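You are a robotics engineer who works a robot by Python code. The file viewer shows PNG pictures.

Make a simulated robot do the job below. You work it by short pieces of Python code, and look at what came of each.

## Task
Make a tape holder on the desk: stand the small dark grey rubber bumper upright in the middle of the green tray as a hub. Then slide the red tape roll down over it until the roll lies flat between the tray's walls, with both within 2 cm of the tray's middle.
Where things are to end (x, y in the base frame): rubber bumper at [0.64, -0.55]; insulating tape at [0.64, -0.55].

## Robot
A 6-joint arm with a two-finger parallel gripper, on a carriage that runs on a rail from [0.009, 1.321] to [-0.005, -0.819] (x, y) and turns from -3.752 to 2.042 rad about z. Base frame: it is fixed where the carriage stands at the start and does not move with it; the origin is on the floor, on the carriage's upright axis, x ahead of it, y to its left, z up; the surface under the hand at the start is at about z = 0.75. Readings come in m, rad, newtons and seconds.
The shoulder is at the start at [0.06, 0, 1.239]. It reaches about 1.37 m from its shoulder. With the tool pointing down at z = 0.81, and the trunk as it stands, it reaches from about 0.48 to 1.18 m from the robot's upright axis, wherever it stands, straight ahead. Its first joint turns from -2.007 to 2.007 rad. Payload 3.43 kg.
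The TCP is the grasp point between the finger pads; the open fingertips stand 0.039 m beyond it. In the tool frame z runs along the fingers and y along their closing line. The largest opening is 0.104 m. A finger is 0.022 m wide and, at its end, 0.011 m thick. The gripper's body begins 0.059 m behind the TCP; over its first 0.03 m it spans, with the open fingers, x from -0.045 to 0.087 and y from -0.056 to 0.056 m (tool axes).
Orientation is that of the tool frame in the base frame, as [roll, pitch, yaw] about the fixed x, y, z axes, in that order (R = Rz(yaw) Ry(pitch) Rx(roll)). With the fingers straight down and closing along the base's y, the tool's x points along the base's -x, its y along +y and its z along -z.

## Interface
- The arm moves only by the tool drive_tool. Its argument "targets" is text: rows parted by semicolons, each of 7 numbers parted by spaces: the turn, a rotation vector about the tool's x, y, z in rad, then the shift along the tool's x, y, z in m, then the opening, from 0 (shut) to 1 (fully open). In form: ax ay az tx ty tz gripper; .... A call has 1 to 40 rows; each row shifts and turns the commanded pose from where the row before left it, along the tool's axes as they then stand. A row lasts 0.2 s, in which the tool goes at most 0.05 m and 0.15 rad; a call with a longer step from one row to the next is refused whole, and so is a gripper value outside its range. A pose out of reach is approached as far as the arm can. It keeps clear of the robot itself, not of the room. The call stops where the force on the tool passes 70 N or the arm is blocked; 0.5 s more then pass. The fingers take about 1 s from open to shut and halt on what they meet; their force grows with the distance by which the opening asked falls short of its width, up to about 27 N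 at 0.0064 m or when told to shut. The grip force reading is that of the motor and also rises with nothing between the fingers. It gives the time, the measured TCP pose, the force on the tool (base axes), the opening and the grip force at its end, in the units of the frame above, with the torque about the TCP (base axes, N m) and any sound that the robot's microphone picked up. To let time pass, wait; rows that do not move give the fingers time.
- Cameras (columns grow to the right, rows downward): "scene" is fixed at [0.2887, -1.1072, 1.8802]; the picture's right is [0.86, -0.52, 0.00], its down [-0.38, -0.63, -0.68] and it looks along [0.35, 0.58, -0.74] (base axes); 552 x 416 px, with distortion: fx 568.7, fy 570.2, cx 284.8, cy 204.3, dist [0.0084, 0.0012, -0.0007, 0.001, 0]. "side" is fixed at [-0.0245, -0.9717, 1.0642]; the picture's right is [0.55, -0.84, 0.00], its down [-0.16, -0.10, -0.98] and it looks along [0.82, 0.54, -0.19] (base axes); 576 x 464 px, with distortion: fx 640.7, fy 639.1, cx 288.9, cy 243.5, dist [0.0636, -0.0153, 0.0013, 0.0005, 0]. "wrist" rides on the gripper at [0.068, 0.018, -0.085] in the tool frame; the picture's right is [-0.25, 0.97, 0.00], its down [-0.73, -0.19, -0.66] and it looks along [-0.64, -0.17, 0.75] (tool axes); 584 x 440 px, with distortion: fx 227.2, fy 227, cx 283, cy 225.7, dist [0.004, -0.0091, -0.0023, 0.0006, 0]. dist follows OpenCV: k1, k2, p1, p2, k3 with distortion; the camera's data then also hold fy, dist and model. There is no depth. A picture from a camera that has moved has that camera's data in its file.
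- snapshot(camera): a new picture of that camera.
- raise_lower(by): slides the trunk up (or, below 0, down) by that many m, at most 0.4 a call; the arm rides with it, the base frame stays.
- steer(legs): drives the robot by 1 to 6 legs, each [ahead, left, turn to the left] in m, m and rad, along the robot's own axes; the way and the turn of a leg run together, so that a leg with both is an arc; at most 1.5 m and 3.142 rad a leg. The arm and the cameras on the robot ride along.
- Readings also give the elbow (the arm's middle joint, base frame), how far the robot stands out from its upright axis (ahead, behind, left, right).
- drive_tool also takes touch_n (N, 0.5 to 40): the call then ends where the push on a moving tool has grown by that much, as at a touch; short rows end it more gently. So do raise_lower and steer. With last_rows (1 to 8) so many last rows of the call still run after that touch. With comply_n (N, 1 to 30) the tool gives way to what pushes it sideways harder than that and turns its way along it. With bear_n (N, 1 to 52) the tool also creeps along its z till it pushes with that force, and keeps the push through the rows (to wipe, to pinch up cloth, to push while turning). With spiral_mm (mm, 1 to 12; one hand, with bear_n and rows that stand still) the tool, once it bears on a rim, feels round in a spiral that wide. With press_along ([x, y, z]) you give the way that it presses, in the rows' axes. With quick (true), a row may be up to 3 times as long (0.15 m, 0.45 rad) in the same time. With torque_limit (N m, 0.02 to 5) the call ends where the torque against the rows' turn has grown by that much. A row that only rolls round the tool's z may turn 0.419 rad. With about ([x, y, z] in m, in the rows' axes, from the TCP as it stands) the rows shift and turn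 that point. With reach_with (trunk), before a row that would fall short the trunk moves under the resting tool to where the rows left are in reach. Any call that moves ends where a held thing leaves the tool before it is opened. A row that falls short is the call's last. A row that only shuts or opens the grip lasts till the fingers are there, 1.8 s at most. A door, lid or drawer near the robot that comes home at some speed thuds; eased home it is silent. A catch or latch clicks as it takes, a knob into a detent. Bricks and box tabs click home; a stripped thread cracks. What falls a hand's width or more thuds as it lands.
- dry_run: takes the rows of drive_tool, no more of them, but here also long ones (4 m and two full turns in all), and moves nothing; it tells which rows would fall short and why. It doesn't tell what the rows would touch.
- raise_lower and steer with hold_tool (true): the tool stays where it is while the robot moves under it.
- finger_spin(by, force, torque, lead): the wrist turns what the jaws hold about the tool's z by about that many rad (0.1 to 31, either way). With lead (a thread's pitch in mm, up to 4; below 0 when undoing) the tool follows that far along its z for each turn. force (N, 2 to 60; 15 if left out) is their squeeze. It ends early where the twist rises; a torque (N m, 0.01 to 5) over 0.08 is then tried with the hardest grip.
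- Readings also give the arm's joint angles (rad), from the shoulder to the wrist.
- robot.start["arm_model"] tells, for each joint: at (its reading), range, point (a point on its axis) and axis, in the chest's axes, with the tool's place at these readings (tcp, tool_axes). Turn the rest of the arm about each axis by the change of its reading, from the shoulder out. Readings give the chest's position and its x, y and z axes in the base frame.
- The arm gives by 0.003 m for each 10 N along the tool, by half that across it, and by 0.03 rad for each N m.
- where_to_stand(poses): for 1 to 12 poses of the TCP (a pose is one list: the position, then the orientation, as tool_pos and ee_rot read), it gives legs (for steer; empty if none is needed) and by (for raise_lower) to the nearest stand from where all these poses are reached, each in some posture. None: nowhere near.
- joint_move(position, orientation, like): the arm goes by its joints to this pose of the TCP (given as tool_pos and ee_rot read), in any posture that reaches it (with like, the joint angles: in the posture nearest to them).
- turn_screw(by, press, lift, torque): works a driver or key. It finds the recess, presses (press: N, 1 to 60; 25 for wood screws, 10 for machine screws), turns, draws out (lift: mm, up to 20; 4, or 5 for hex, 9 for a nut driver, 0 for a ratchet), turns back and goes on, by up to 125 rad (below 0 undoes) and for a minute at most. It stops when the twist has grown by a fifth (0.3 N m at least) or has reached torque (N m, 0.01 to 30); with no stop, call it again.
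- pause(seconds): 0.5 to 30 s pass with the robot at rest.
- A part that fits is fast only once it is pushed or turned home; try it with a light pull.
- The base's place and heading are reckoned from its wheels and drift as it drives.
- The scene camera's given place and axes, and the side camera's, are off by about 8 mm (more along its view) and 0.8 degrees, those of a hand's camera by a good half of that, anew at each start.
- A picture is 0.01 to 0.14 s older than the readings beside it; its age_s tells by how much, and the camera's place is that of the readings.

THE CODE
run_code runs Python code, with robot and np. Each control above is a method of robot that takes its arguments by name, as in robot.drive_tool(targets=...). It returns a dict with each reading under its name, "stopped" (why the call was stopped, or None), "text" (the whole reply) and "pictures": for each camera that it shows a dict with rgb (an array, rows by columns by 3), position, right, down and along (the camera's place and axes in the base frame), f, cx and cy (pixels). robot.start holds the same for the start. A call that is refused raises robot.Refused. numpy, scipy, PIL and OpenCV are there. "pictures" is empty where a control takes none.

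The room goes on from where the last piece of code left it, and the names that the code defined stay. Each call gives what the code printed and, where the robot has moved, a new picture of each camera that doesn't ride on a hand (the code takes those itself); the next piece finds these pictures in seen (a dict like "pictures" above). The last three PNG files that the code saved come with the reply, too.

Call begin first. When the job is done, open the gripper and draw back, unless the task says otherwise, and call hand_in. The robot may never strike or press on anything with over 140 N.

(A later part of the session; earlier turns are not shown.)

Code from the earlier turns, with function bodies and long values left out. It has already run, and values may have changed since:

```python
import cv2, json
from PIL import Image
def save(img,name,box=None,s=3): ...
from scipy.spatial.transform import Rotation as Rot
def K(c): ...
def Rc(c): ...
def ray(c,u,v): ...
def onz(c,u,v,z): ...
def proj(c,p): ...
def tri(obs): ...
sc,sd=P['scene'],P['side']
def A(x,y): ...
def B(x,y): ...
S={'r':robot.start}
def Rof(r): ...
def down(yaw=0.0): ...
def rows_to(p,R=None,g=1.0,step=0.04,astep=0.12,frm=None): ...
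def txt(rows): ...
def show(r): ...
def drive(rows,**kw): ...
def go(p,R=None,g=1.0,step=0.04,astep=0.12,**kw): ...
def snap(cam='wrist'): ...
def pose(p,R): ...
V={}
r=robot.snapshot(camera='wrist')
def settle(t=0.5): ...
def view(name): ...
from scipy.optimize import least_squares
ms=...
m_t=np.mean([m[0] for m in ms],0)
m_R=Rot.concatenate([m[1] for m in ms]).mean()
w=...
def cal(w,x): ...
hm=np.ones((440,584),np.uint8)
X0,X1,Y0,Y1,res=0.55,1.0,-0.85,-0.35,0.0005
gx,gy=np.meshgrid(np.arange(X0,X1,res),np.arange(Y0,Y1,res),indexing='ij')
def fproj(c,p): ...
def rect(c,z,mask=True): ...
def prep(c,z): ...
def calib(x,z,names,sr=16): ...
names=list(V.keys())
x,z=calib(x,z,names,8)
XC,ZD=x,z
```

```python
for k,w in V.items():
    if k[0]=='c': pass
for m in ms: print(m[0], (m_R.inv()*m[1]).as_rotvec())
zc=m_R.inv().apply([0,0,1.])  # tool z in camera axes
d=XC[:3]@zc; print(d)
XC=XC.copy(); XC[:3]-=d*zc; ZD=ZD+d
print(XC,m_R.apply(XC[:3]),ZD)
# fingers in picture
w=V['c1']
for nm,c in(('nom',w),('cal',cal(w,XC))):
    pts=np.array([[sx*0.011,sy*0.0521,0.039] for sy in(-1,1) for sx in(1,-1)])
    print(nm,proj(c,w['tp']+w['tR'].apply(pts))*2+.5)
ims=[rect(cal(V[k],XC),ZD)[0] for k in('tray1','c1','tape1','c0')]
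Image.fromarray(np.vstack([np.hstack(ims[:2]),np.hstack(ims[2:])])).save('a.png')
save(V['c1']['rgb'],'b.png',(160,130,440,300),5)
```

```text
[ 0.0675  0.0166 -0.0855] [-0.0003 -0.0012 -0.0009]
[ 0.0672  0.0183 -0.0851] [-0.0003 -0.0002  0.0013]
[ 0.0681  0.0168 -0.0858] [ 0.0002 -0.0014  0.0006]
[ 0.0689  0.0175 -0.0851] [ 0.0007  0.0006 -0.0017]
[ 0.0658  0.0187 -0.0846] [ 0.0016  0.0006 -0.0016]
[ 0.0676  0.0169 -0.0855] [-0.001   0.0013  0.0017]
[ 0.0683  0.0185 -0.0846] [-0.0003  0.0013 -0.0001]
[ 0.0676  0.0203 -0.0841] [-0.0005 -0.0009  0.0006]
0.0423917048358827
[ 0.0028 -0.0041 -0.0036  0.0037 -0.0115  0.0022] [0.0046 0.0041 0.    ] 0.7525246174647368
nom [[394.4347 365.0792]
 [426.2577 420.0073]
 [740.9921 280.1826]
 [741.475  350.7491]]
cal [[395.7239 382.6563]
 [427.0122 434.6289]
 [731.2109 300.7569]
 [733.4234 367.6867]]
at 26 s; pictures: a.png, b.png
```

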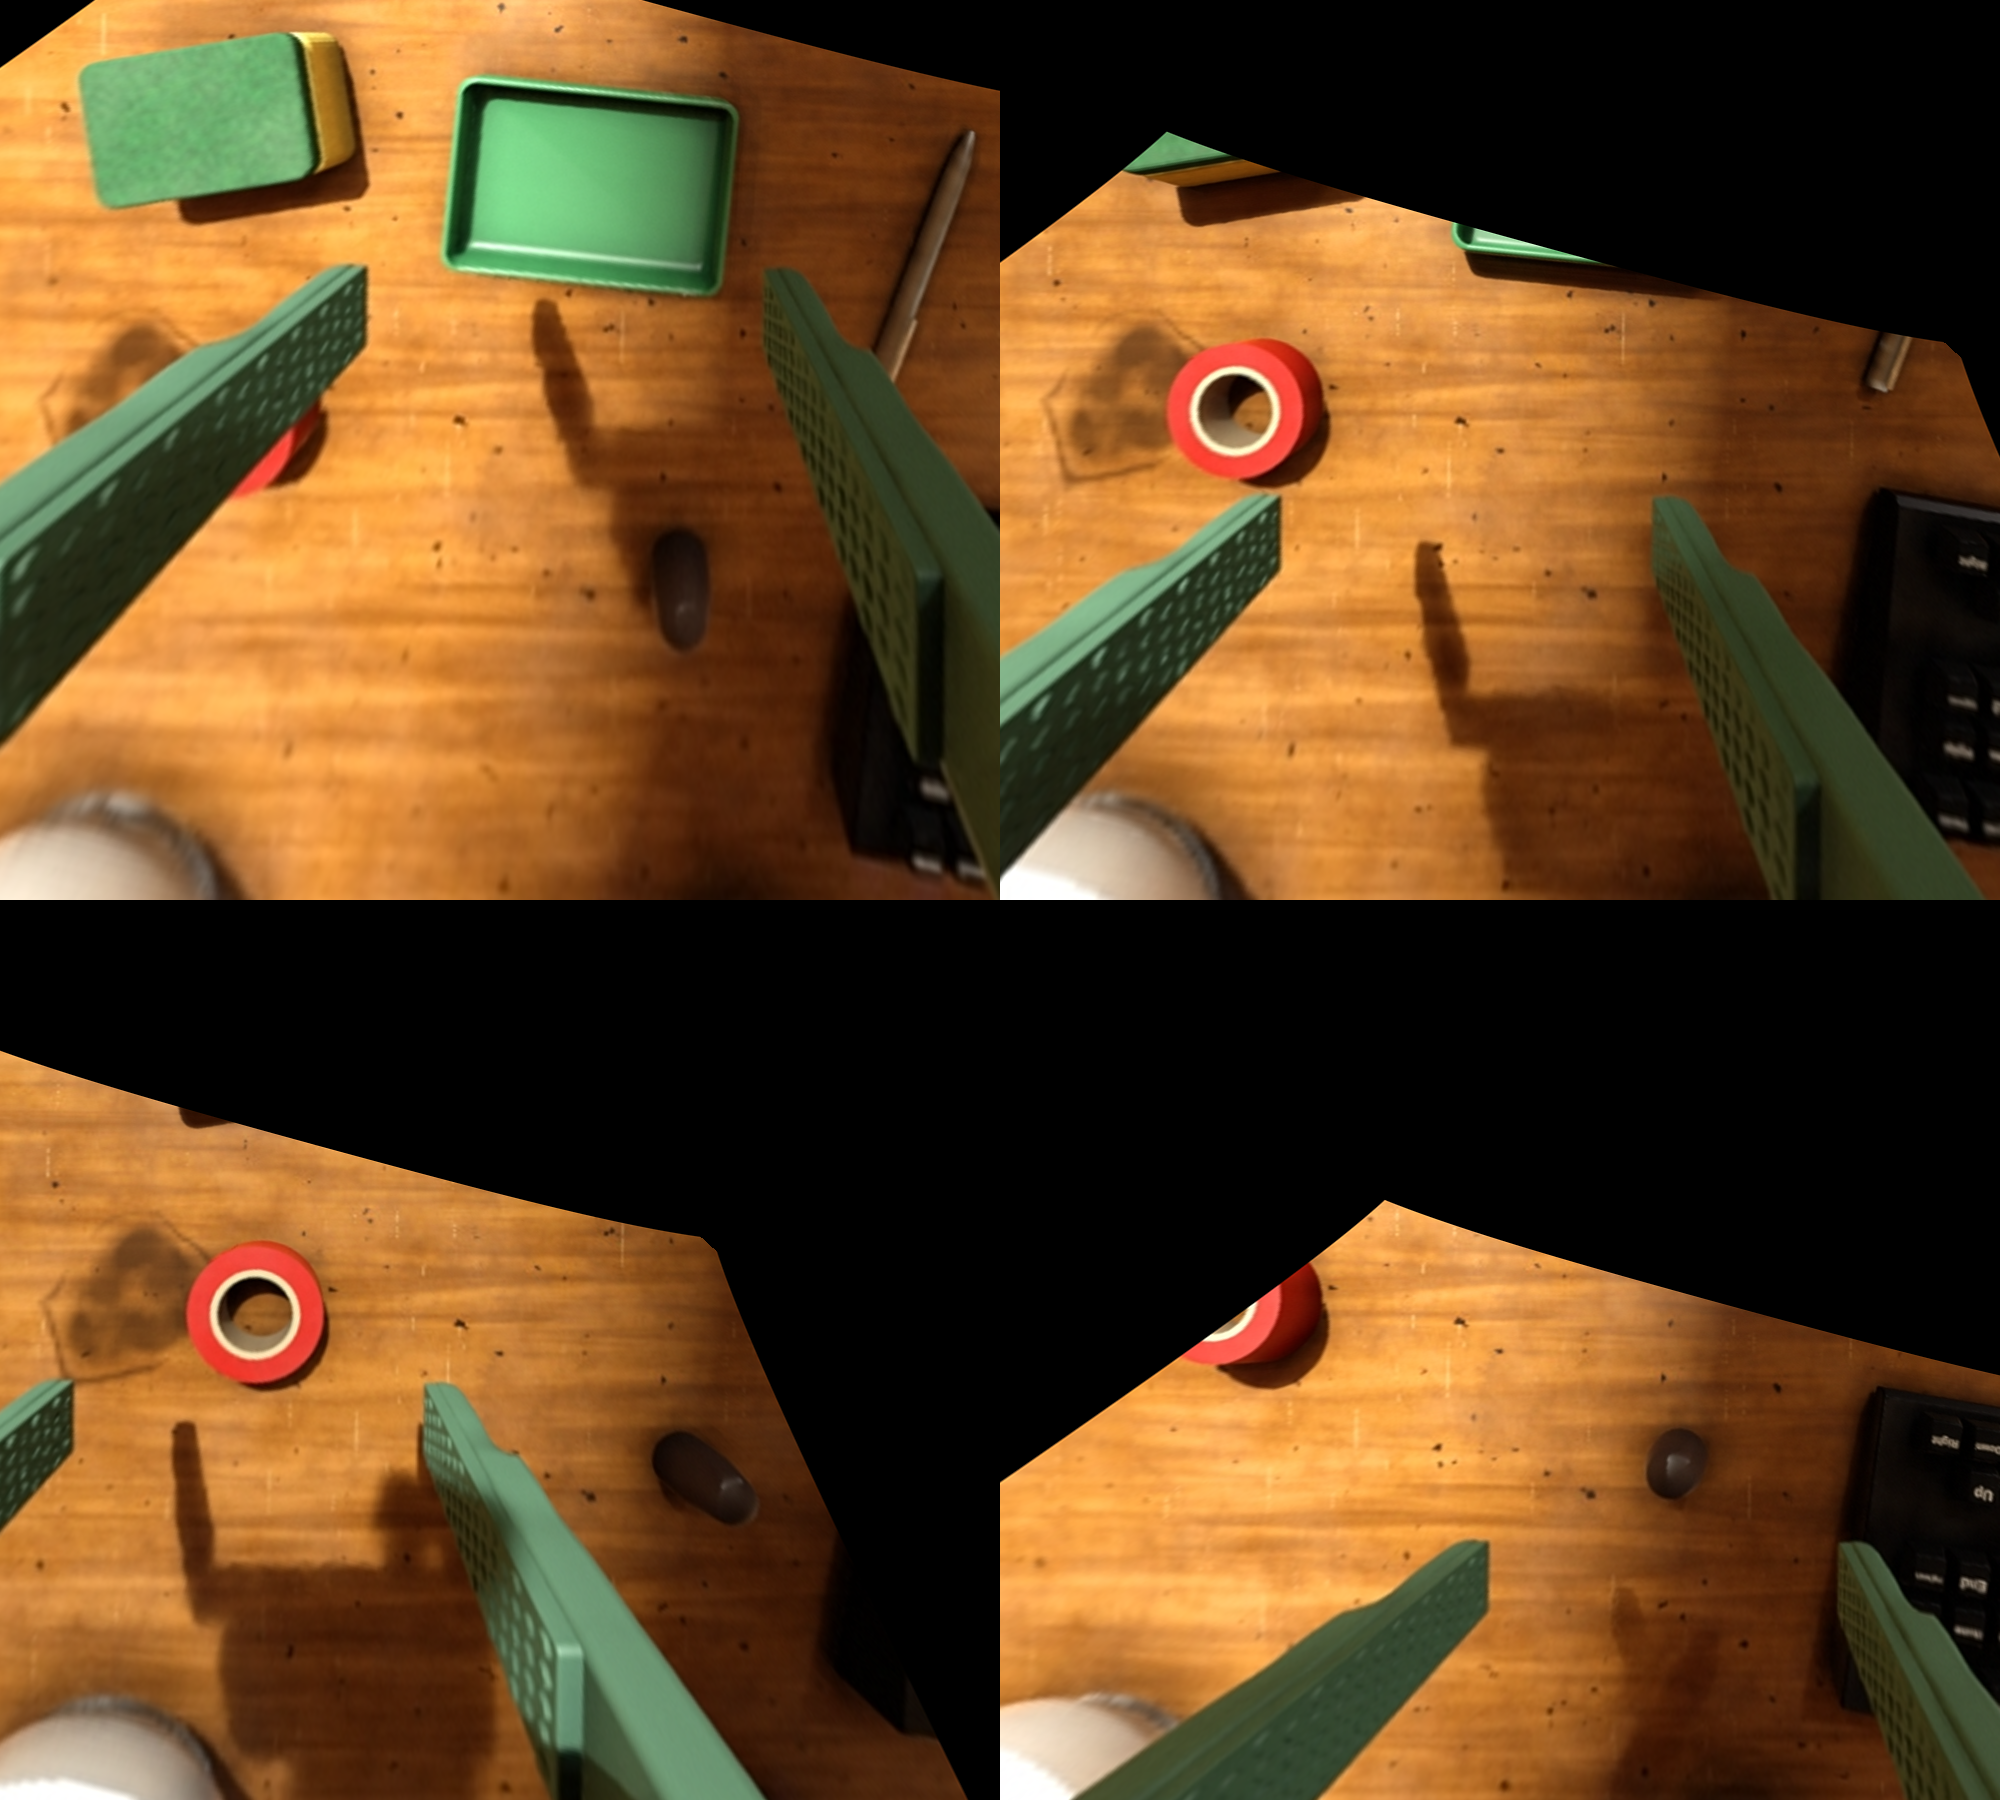

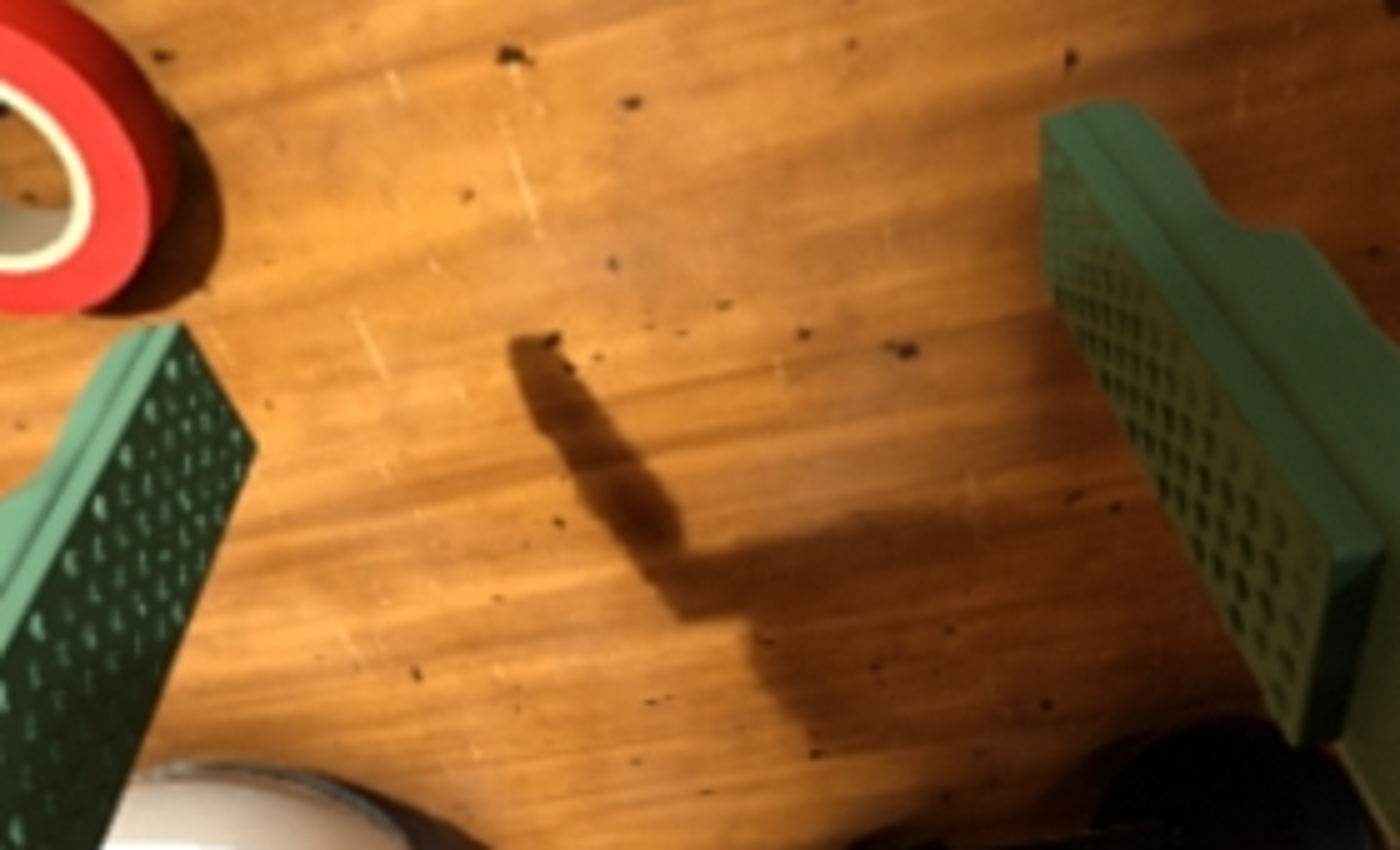

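```python
obs=np.array([[393.2,389.2],[423.2,438.8],[736.8,308],[736.8,370]])/2-.5
pts=np.array([[sx*0.0105,sy*0.0521,0.039] for sy in(-1,1) for sx in(1,-1)])
w=V['c1']
def ff(d):
    x=XC.copy(); x[:3]+=m_R.inv().apply(d); return (proj(cal(w,x),w['tp']+w['tR'].apply(pts))-obs).ravel()
s=least_squares(ff,np.zeros(3),x_scale=.001); print(s.x,s.fun)
XC[:3]+=zc*s.x[2]; ZD-=s.x[2]; print(ZD)
def rectz(c,z,cx,cy,h,res=0.00015):
    a=np.arange(-h,h,res); X,Y=np.meshgrid(cx+a,cy+a,indexing='ij')
    uv=fproj(c,np.stack([X,Y,np.full_like(X,z)],-1)).astype(np.float32)
    return cv2.remap(np.asarray(c['rgb']),uv[...,0],uv[...,1],cv2.INTER_CUBIC)
# tape: white core ring fit over views
def ringpts(c,p0,rad=45):
    im=np.asarray(c['rgb']).astype(np.float32); u,v=proj(c,p0)[0]
    m=(im[...,2]>150)&(im[...,1]>185)&(im[...,0]>200)
    yy,xx=np.nonzero(m); k=(xx-u)**2+(yy-v)**2<rad**2
    return xx[k],yy[k]
D=[]
for k in('tape1','c1','c6','c5','c7','hi'):
    c=cal(V[k],XC); p0=np.array([0.75,-0.72,0.769]); xx,yy=ringpts(c,p0,0.026*227/np.linalg.norm(p0-c['position'])*1.3)
    if len(xx)>20:
        R_=[ray(c,u,v)[1] for u,v in zip(xx,yy)]; D.append((k,c['position'],np.array(R_)))
def fr(y):
    return np.concatenate([np.linalg.norm((o+d*((y[2]-o[2])/d[:,2])[:,None])[:,:2]-y[:2],axis=1)-y[3] for k,o,d in D])*1000
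s=least_squares(fr,[0.75,-0.72,0.769,0.018],loss='cauchy',x_scale=.001); print([(k,len(d)) for k,o,d in D],s.x,np.median(abs(s.fun)))
TAPE=s.x[:3].copy()
def circ(im,r,res=0.00015,col=(0,255,255),off=(0,0)):
    cv2.circle(im,(int(im.shape[1]/2+off[1]/res),int(im.shape[0]/2+off[0]/res)),int(r/res),col,1); return im
ims=[circ(circ(rectz(cal(V[k],XC),TAPE[2],TAPE[0],TAPE[1],0.04),0.031),0.017) for k in('tape1','c1','c6')]
ims2=[circ(rectz(cal(V[k],XC),ZD,0.829,-0.510,0.04),0.0135) for k in('c0','tape1','c2')]
Image.fromarray(np.vstack([np.hstack(ims),np.hstack(ims2)])).save('a.png')
im=rectz(cal(V['tray1'],XC),0.770,0.636,-0.552,0.08); circ(im,0.002); Image.fromarray(im).save('b.png')
```

```text
[-0.0006 -0.0001  0.0037] [-0.052  -0.0056  0.3442  0.2892 -0.5423 -0.8286  0.3468  0.6686]
0.7488723331369603
[('tape1', 474), ('c1', 382), ('c6', 206), ('c5', 162), ('c7', 123), ('hi', 124)] [ 0.7498 -0.7193  0.7684  0.0187] 0.7845074933568383
at 26 s; pictures: a.png, b.png
```

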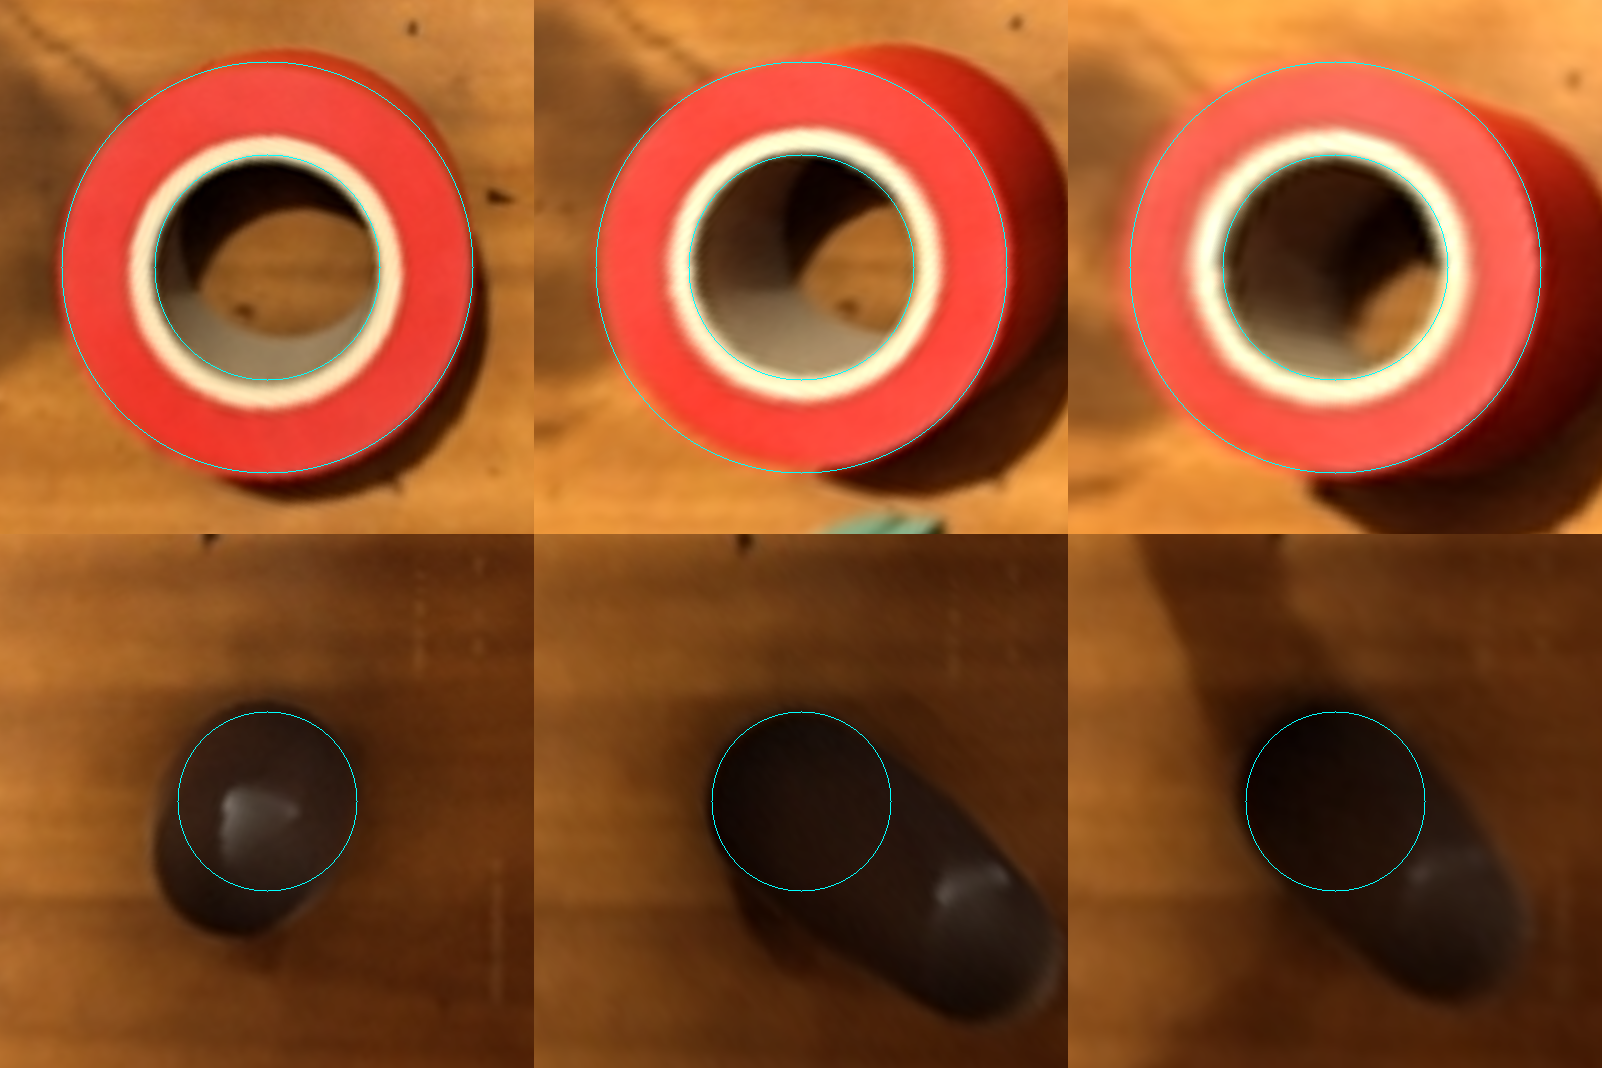

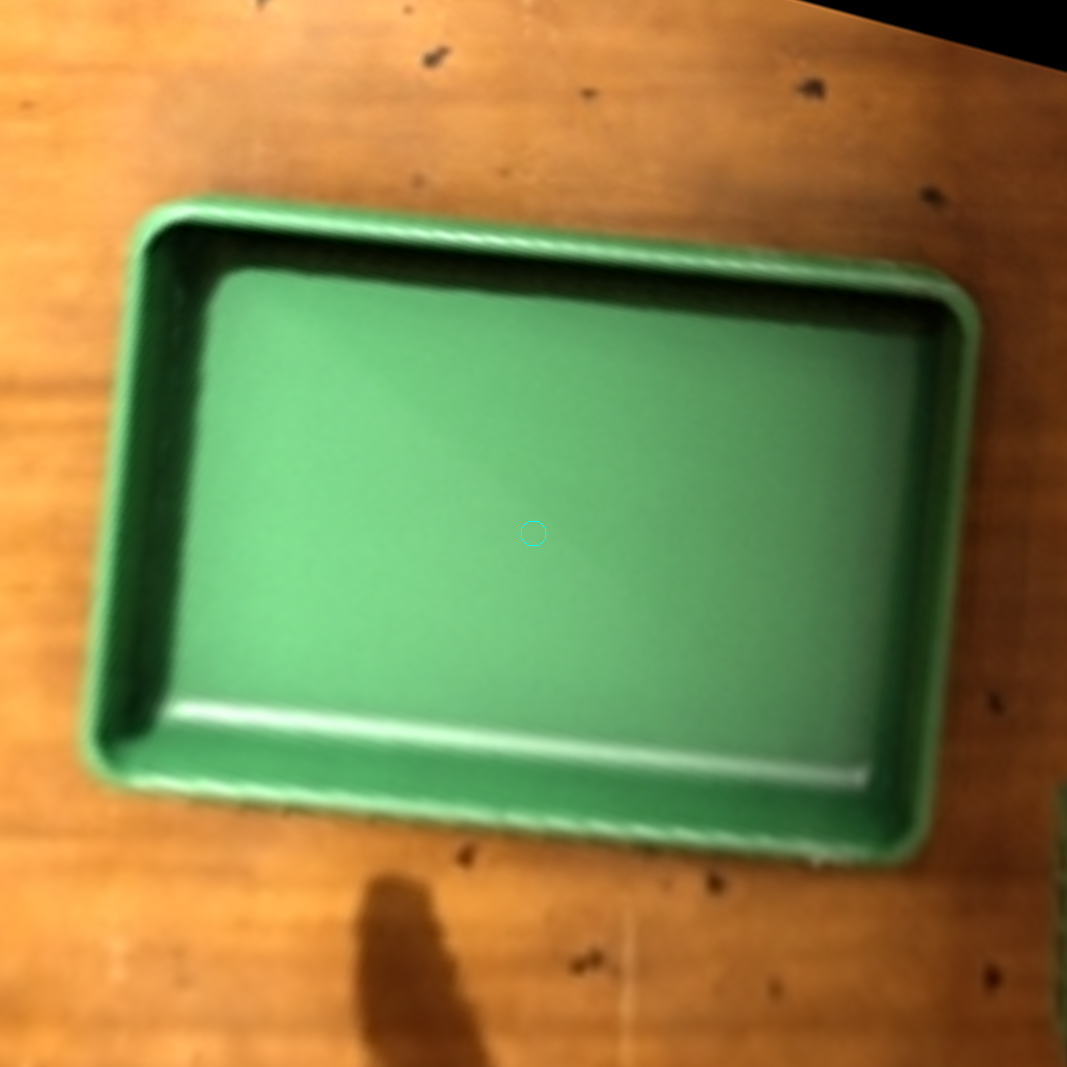

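```python
BUMP=np.array([0.8285,-0.5102]); TRAY=np.array([0.6358,-0.5525]); YAW=-0.092
def view(name):
    settle()
    w=robot.snapshot(camera='wrist')['pictures']['wrist']
    w['tp_read']=np.array(S['r']['tool_pos'])
    w['tR']=Rot.from_matrix(Rc(w))*m_R.inv(); w['tp']=w['position']-w['tR'].apply(m_t); V[name]=w; print(name,w['tp'],w['tp_read'],S['r']['ee_rot']); return w
go([*BUMP,0.87],down(YAW),g=0.6)
go([*BUMP,0.835],down(YAW),g=0.6,step=0.015)
w=view('b1'); save(w['rgb'],'a.png',None,2)
Image.fromarray(circ(rectz(cal(w,XC),ZD,*BUMP,0.05),0.014)).save('b.png')
```

```text
{'stopped': None, 'clock': 28.2, 'tool_pos': [0.8293, -0.5081, 0.8702], 'ee_rot': [-3.138, -0.003, 3.048], 'ft_force': [-0.1, -0.9, -0.4], 'torque': [0.0, 0.02, 0.0], 'width': 0.0628, 'grip_force': 0.3}
{'stopped': None, 'clock': 29.3, 'tool_pos': [0.8282, -0.5136, 0.832], 'ee_rot': [-3.138, -0.003, 3.048], 'ft_force': [0.7, -0.1, -0.6], 'torque': [-0.03, 0.03, 0.0], 'width': 0.0628, 'grip_force': 0.1}
b1 [ 0.828  -0.5136  0.8322] [ 0.8281 -0.5136  0.8324] [-3.138, -0.003, 3.048]
at 30 s; pictures: scene, side, a.png, b.png
```

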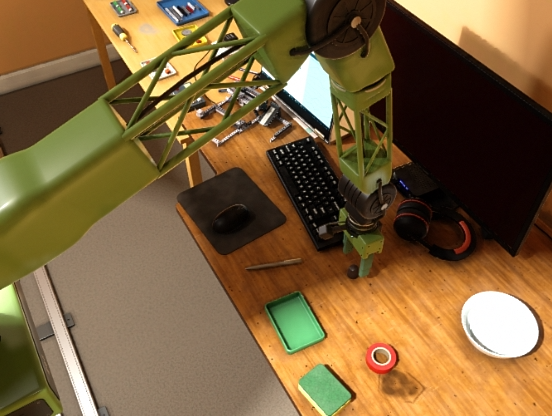

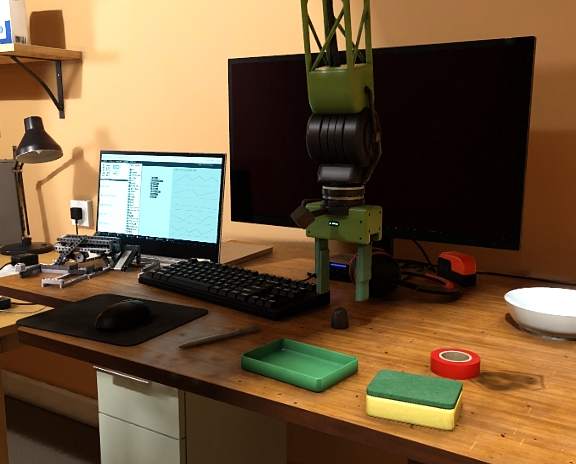

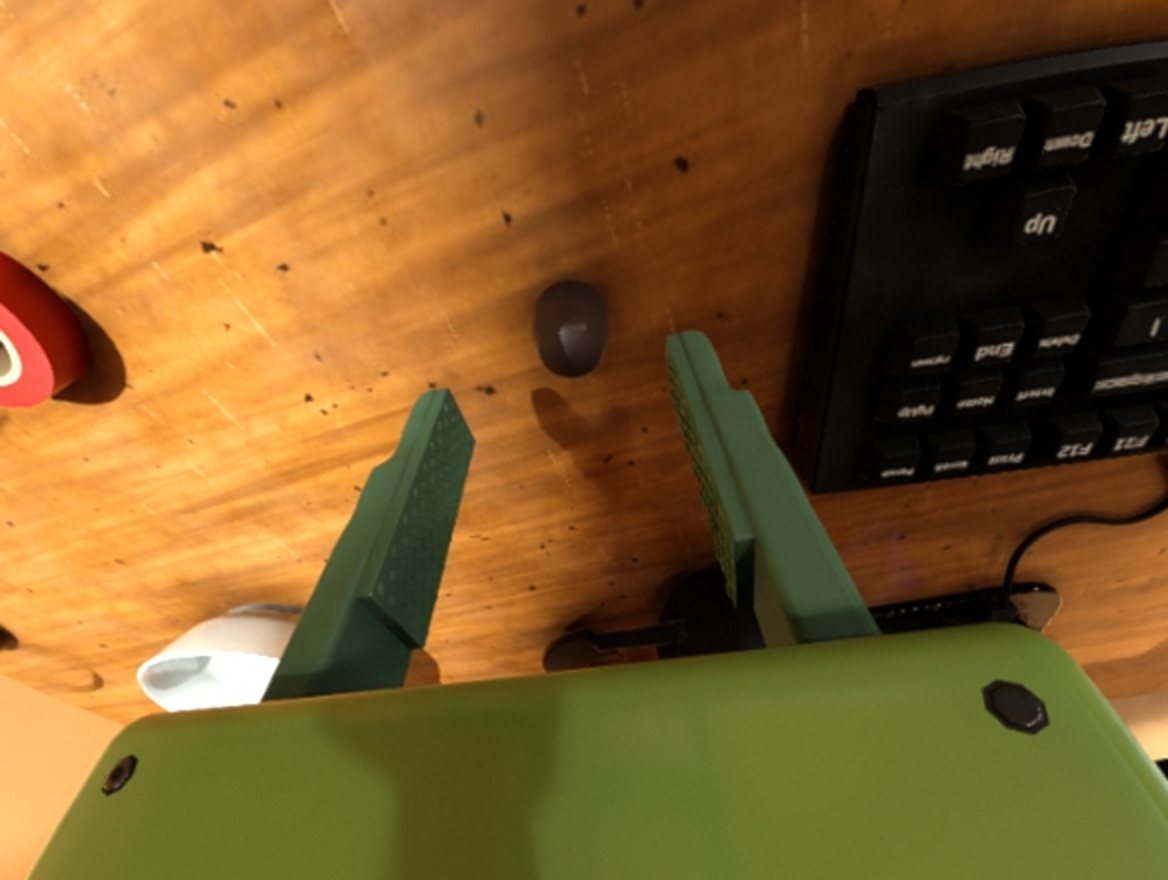

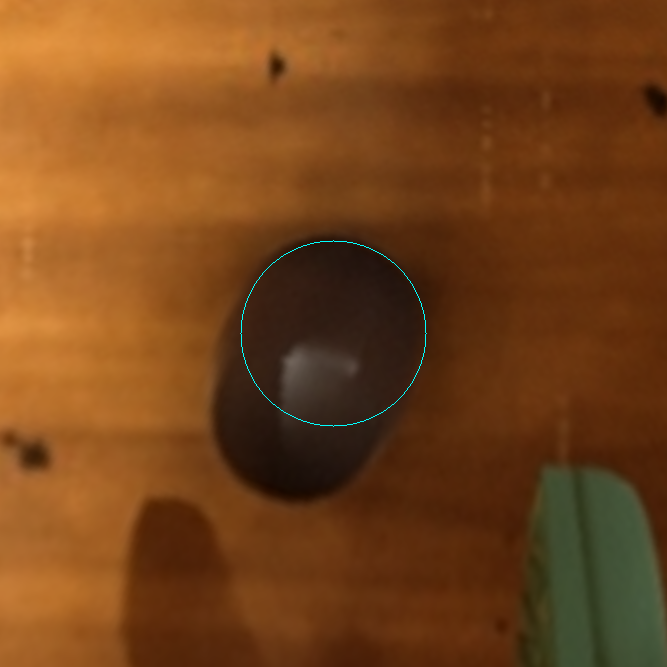

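```python
go([*BUMP,0.815],down(YAW),g=0.6,step=0.008); settle(); show(S['r'])
go([*BUMP,0.800],down(YAW),g=0.6,step=0.005,touch_n=4); settle(); show(S['r'])
w=view('b2'); save(w['rgb'],'a.png',(180,100,420,280),5)
```

```text
{'stopped': None, 'clock': 30.9, 'tool_pos': [0.8292, -0.5088, 0.8162], 'ee_rot': [3.138, 0.002, 3.048], 'ft_force': [-0.3, -0.5, -0.8], 'torque': [0.0, 0.0, 0.01], 'width': 0.0628, 'grip_force': 0.1}
{'stopped': None, 'clock': 31.4, 'tool_pos': [0.8293, -0.5089, 0.8161], 'ee_rot': [3.138, 0.002, 3.048], 'ft_force': [0.6, -1.1, -0.1], 'torque': [-0.03, 0.03, -0.01], 'width': 0.0628, 'grip_force': 0.1}
{'stopped': None, 'clock': 32.5, 'tool_pos': [0.8286, -0.5109, 0.8005], 'ee_rot': [3.138, 0.002, 3.048], 'ft_force': [-0.3, -0.3, -0.5], 'torque': [0.0, -0.02, 0.02], 'width': 0.0628, 'grip_force': 0.1}
{'stopped': None, 'clock': 33.0, 'tool_pos': [0.8284, -0.511, 0.8009], 'ee_rot': [3.138, 0.004, 3.048], 'ft_force': [0.3, 0.0, 0.0], 'torque': [-0.05, 0.01, 0.01], 'width': 0.0628, 'grip_force': 0.0}
b2 [ 0.8269 -0.5108  0.7996] [ 0.8284 -0.511   0.8008] [3.138, 0.002, 3.048]
at 34 s; pictures: scene, side, a.png
```

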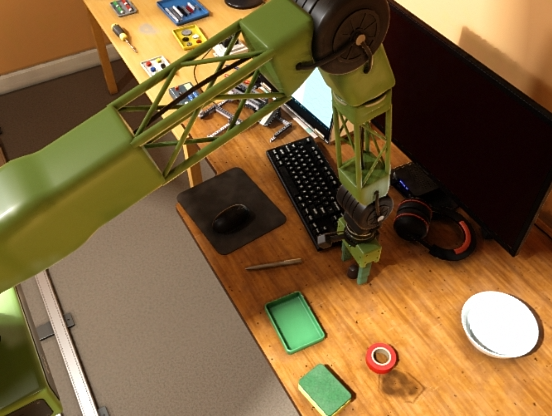

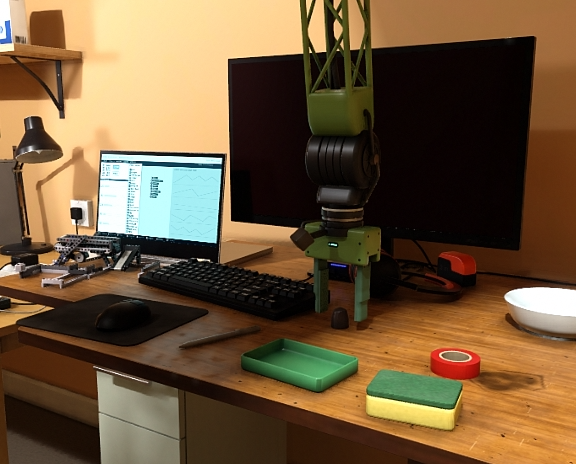

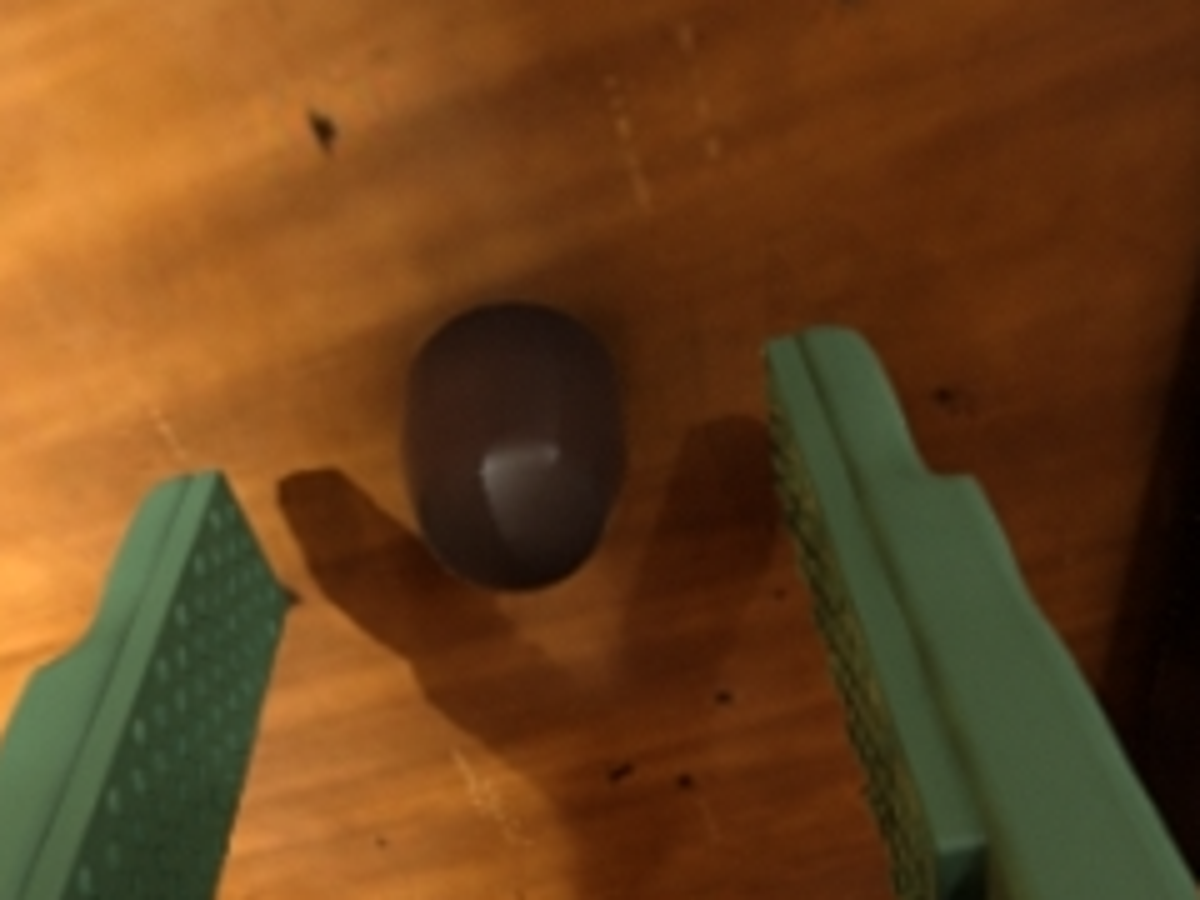

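```python
Z=lambda g:[0,0,0,0,0,0,g]
drive([[0,0,0,0,0,0.0035,0.6]]*2,touch_n=3)
drive([Z(0.5),Z(0.42),Z(0.36),Z(0.33),Z(0.33)])
w=view('b3'); save(w['rgb'],'a.png',(180,100,420,280),5)
drive([Z(0.28),Z(0.24),Z(0.20),Z(0.20),Z(0.20)])
w=view('b4'); save(w['rgb'],'b.png',(180,100,420,280),5); show(S['r'])
```

```text
{'stopped': None, 'clock': 34.4, 'tool_pos': [0.8273, -0.5106, 0.7923], 'ee_rot': [3.138, 0.002, 3.048], 'ft_force': [0.5, 0.4, 0.6], 'torque': [-0.04, 0.01, -0.02], 'width': 0.0628, 'grip_force': 0.0}
{'stopped': None, 'clock': 36.0, 'tool_pos': [0.8273, -0.5105, 0.7923], 'ee_rot': [3.138, 0.002, 3.057], 'ft_force': [-0.3, -0.1, -0.5], 'torque': [0.01, -0.01, -0.02], 'width': 0.0342, 'grip_force': 0.1}
b3 [ 0.8287 -0.5107  0.7935] [ 0.8273 -0.5105  0.7923] [3.138, 0.002, 3.057]
{'stopped': None, 'clock': 38.1, 'tool_pos': [0.8273, -0.5105, 0.7923], 'ee_rot': [3.138, 0.002, 3.057], 'ft_force': [-0.4, 1.1, 0.4], 'torque': [0.02, -0.03, -0.01], 'width': 0.0263, 'grip_force': 16.1}
b4 [ 0.8287 -0.5107  0.7935] [ 0.8273 -0.5105  0.7923] [3.138, 0.002, 3.057]
{'stopped': None, 'clock': 38.7, 'tool_pos': [0.8273, -0.5105, 0.7923], 'ee_rot': [3.138, 0.002, 3.057], 'ft_force': [-0.6, -0.6, 0.7], 'torque': [-0.02, 0.02, 0.02], 'width': 0.0263, 'grip_force': 16.5}
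at 39 s; pictures: scene, side, a.png, b.png
```

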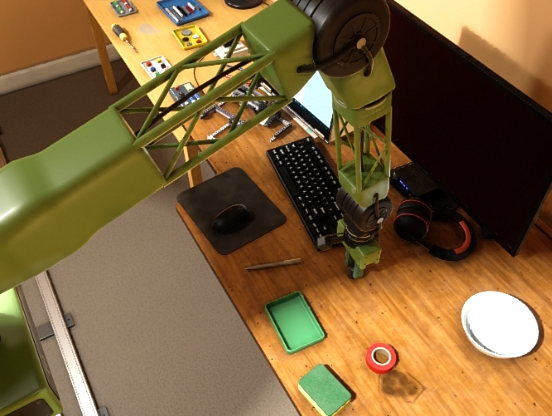

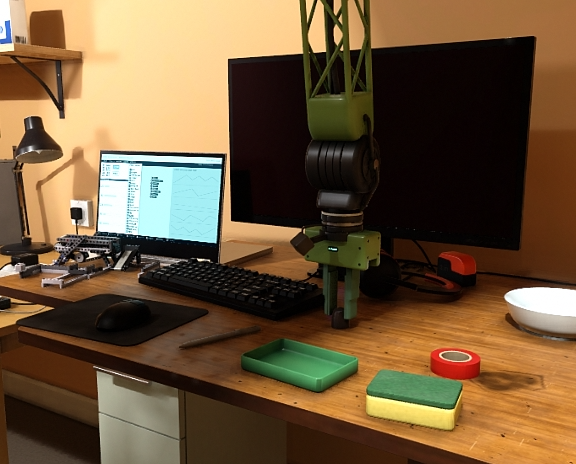

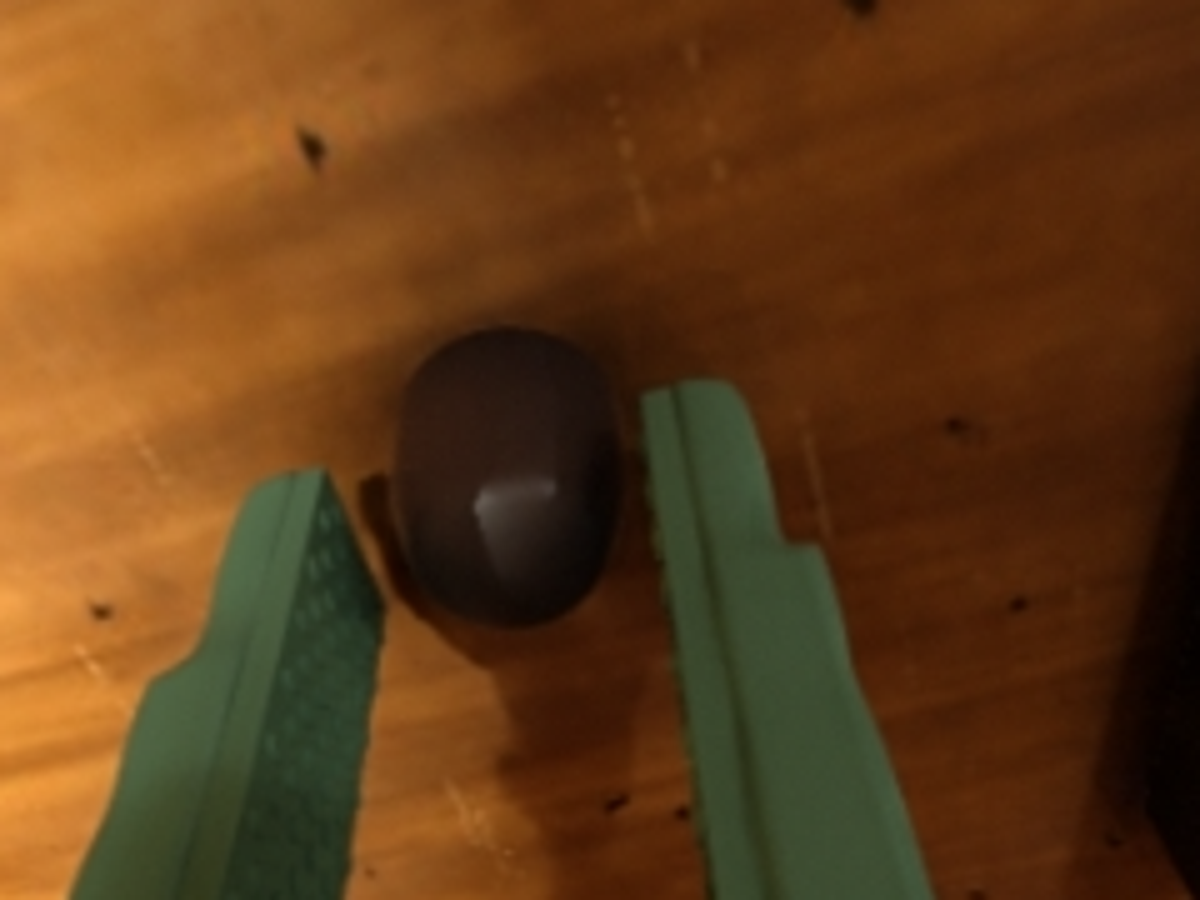

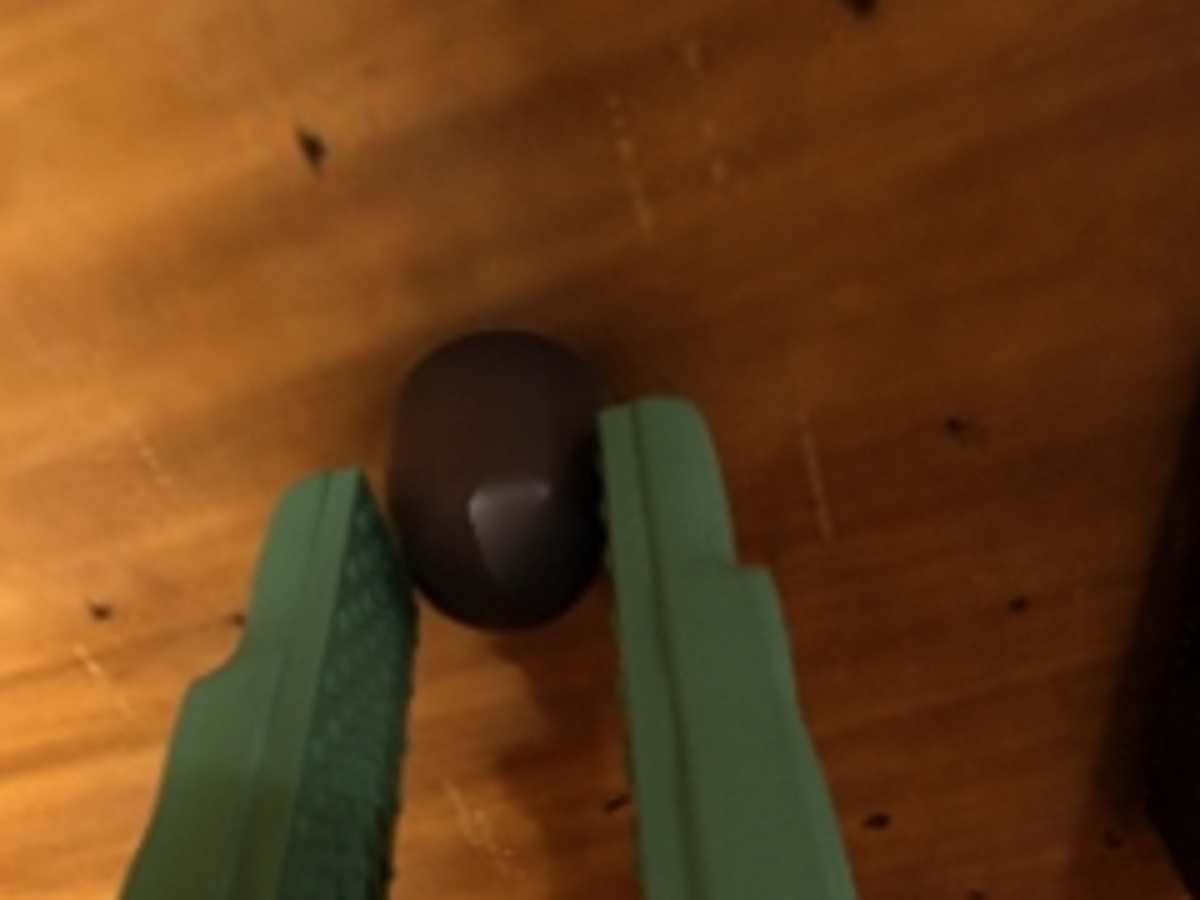

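```python
G=0.20
drive([[0,0,0,0,0,-0.005,G]]*2+[[0,0,0,0,0,-0.0125,G]]*4)
w=view('b5'); save(w['rgb'],'a.png',(180,100,420,280),5)
s_=snap('side'); save(s_['rgb'],'b.png',(280,220,400,340),7)
```

```text
{'stopped': None, 'clock': 40.3, 'tool_pos': [0.8281, -0.5096, 0.8536], 'ee_rot': [3.138, 0.002, 3.057], 'ft_force': [-0.3, -0.3, -0.9], 'torque': [-0.04, 0.0, 0.01], 'width': 0.0263, 'grip_force': 16.2}
b5 [ 0.8277 -0.5114  0.8532] [ 0.828  -0.5097  0.8538] [3.138, 0.002, 3.057]
at 41 s; pictures: scene, side, a.png, b.png
```

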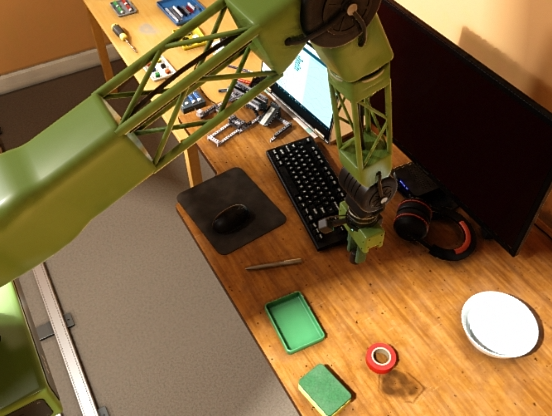

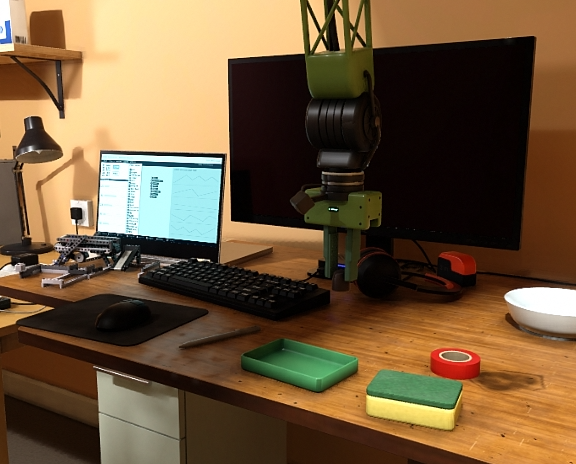

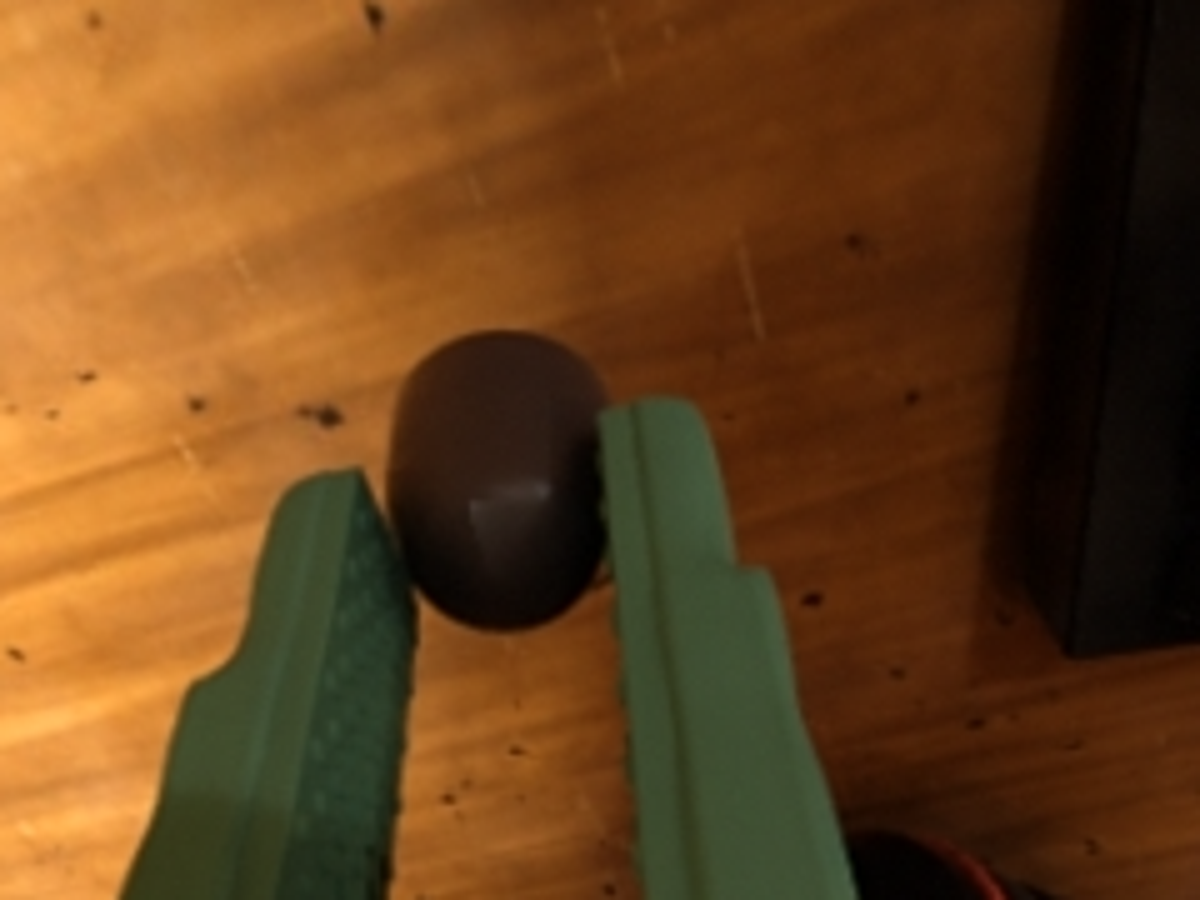

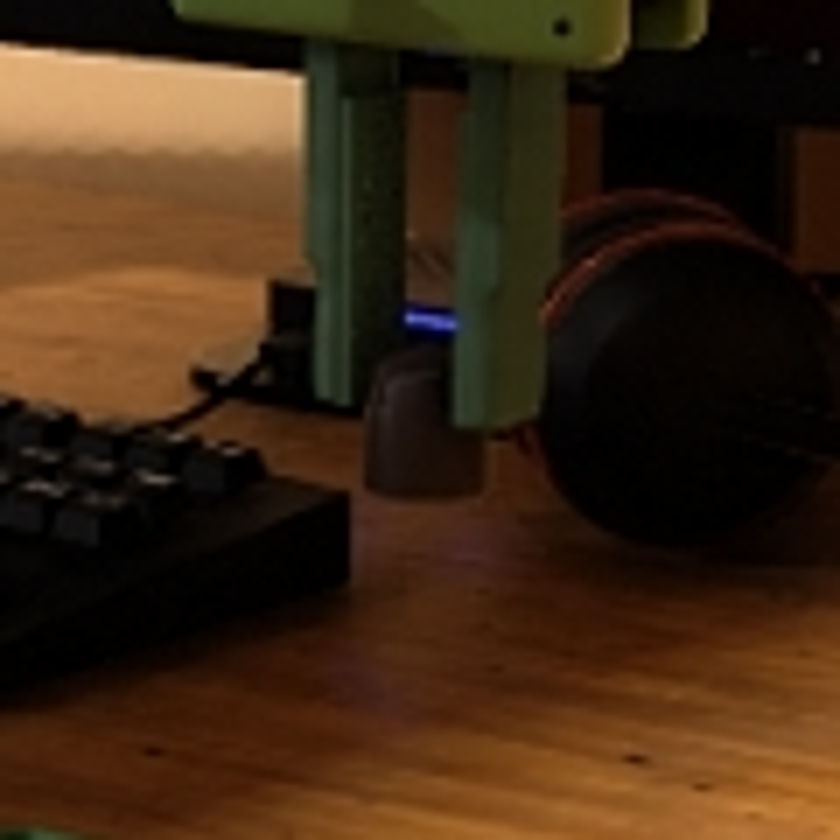

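```python
def toolcam(x=None):
    w=V['c1']; c=cal(w,XC if x is None else x); d=dict(c)
    d['position']=w['tR'].inv().apply(c['position']-w['tp']); M=w['tR'].inv().as_matrix()@Rc(c); d['right'],d['down'],d['along']=M.T; return d
TC=toolcam(); print(TC['position'])
def ony(c,u,v,y):
    o,d=ray(c,u,v); return o+d*(y-o[1])/d[1]
for wd,L,L2,Rr in((0.0263,(362,467),(418,595),(600,410)),(0.0342,(326,467),(386,605),(641,395)),(0.0628,(218,472),(290,598),(765,345))):
    f=lambda p:(180+p[0]/5-.4,100+p[1]/5-.4)
    print(wd,ony(TC,*f(L),-wd/2),ony(TC,*f(L2),-wd/2), 'z=.039:',onz(TC,*f(L),.039),onz(TC,*f(L2),.039),onz(TC,*f(Rr),.039))
c=snap('scene'); save(c['rgb'],'a.png',(320,200,400,290),9)
print(proj(sd,[[0.828,-0.51,0.8535-0.039],[0.828,-0.51,0.8535-0.044]]),proj(sd,[0.8285,-0.5102,ZD]), 'seen bottom',280+427/7,220+487/7)
```

```text
[ 0.0722  0.0221 -0.0814]
0.0263 [ 0.0108 -0.0131  0.0253] [-0.0087 -0.0131  0.026 ] z=.039: [ 0.0029 -0.0177  0.039 ] [-0.0185 -0.0174  0.039 ] [0.0031 0.0127 0.039 ]
0.0342 [ 0.0116 -0.0171  0.0255] [-0.0084 -0.0171  0.025 ] z=.039: [ 0.004 -0.022  0.039] [-0.019  -0.0222  0.039 ] [0.0038 0.0178 0.039 ]
0.0628 [ 0.0113 -0.0314  0.0306] [-0.0096 -0.0314  0.0323] z=.039: [ 0.0068 -0.0354  0.039 ] [-0.0145 -0.0346  0.039 ] [0.0065 0.0328 0.039 ]
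[[340.0011 285.3405]
 [339.9562 288.4569]] [[339.6968 325.7732]] seen bottom 341.0 289.57142857142856
at 41 s; pictures: a.png
```

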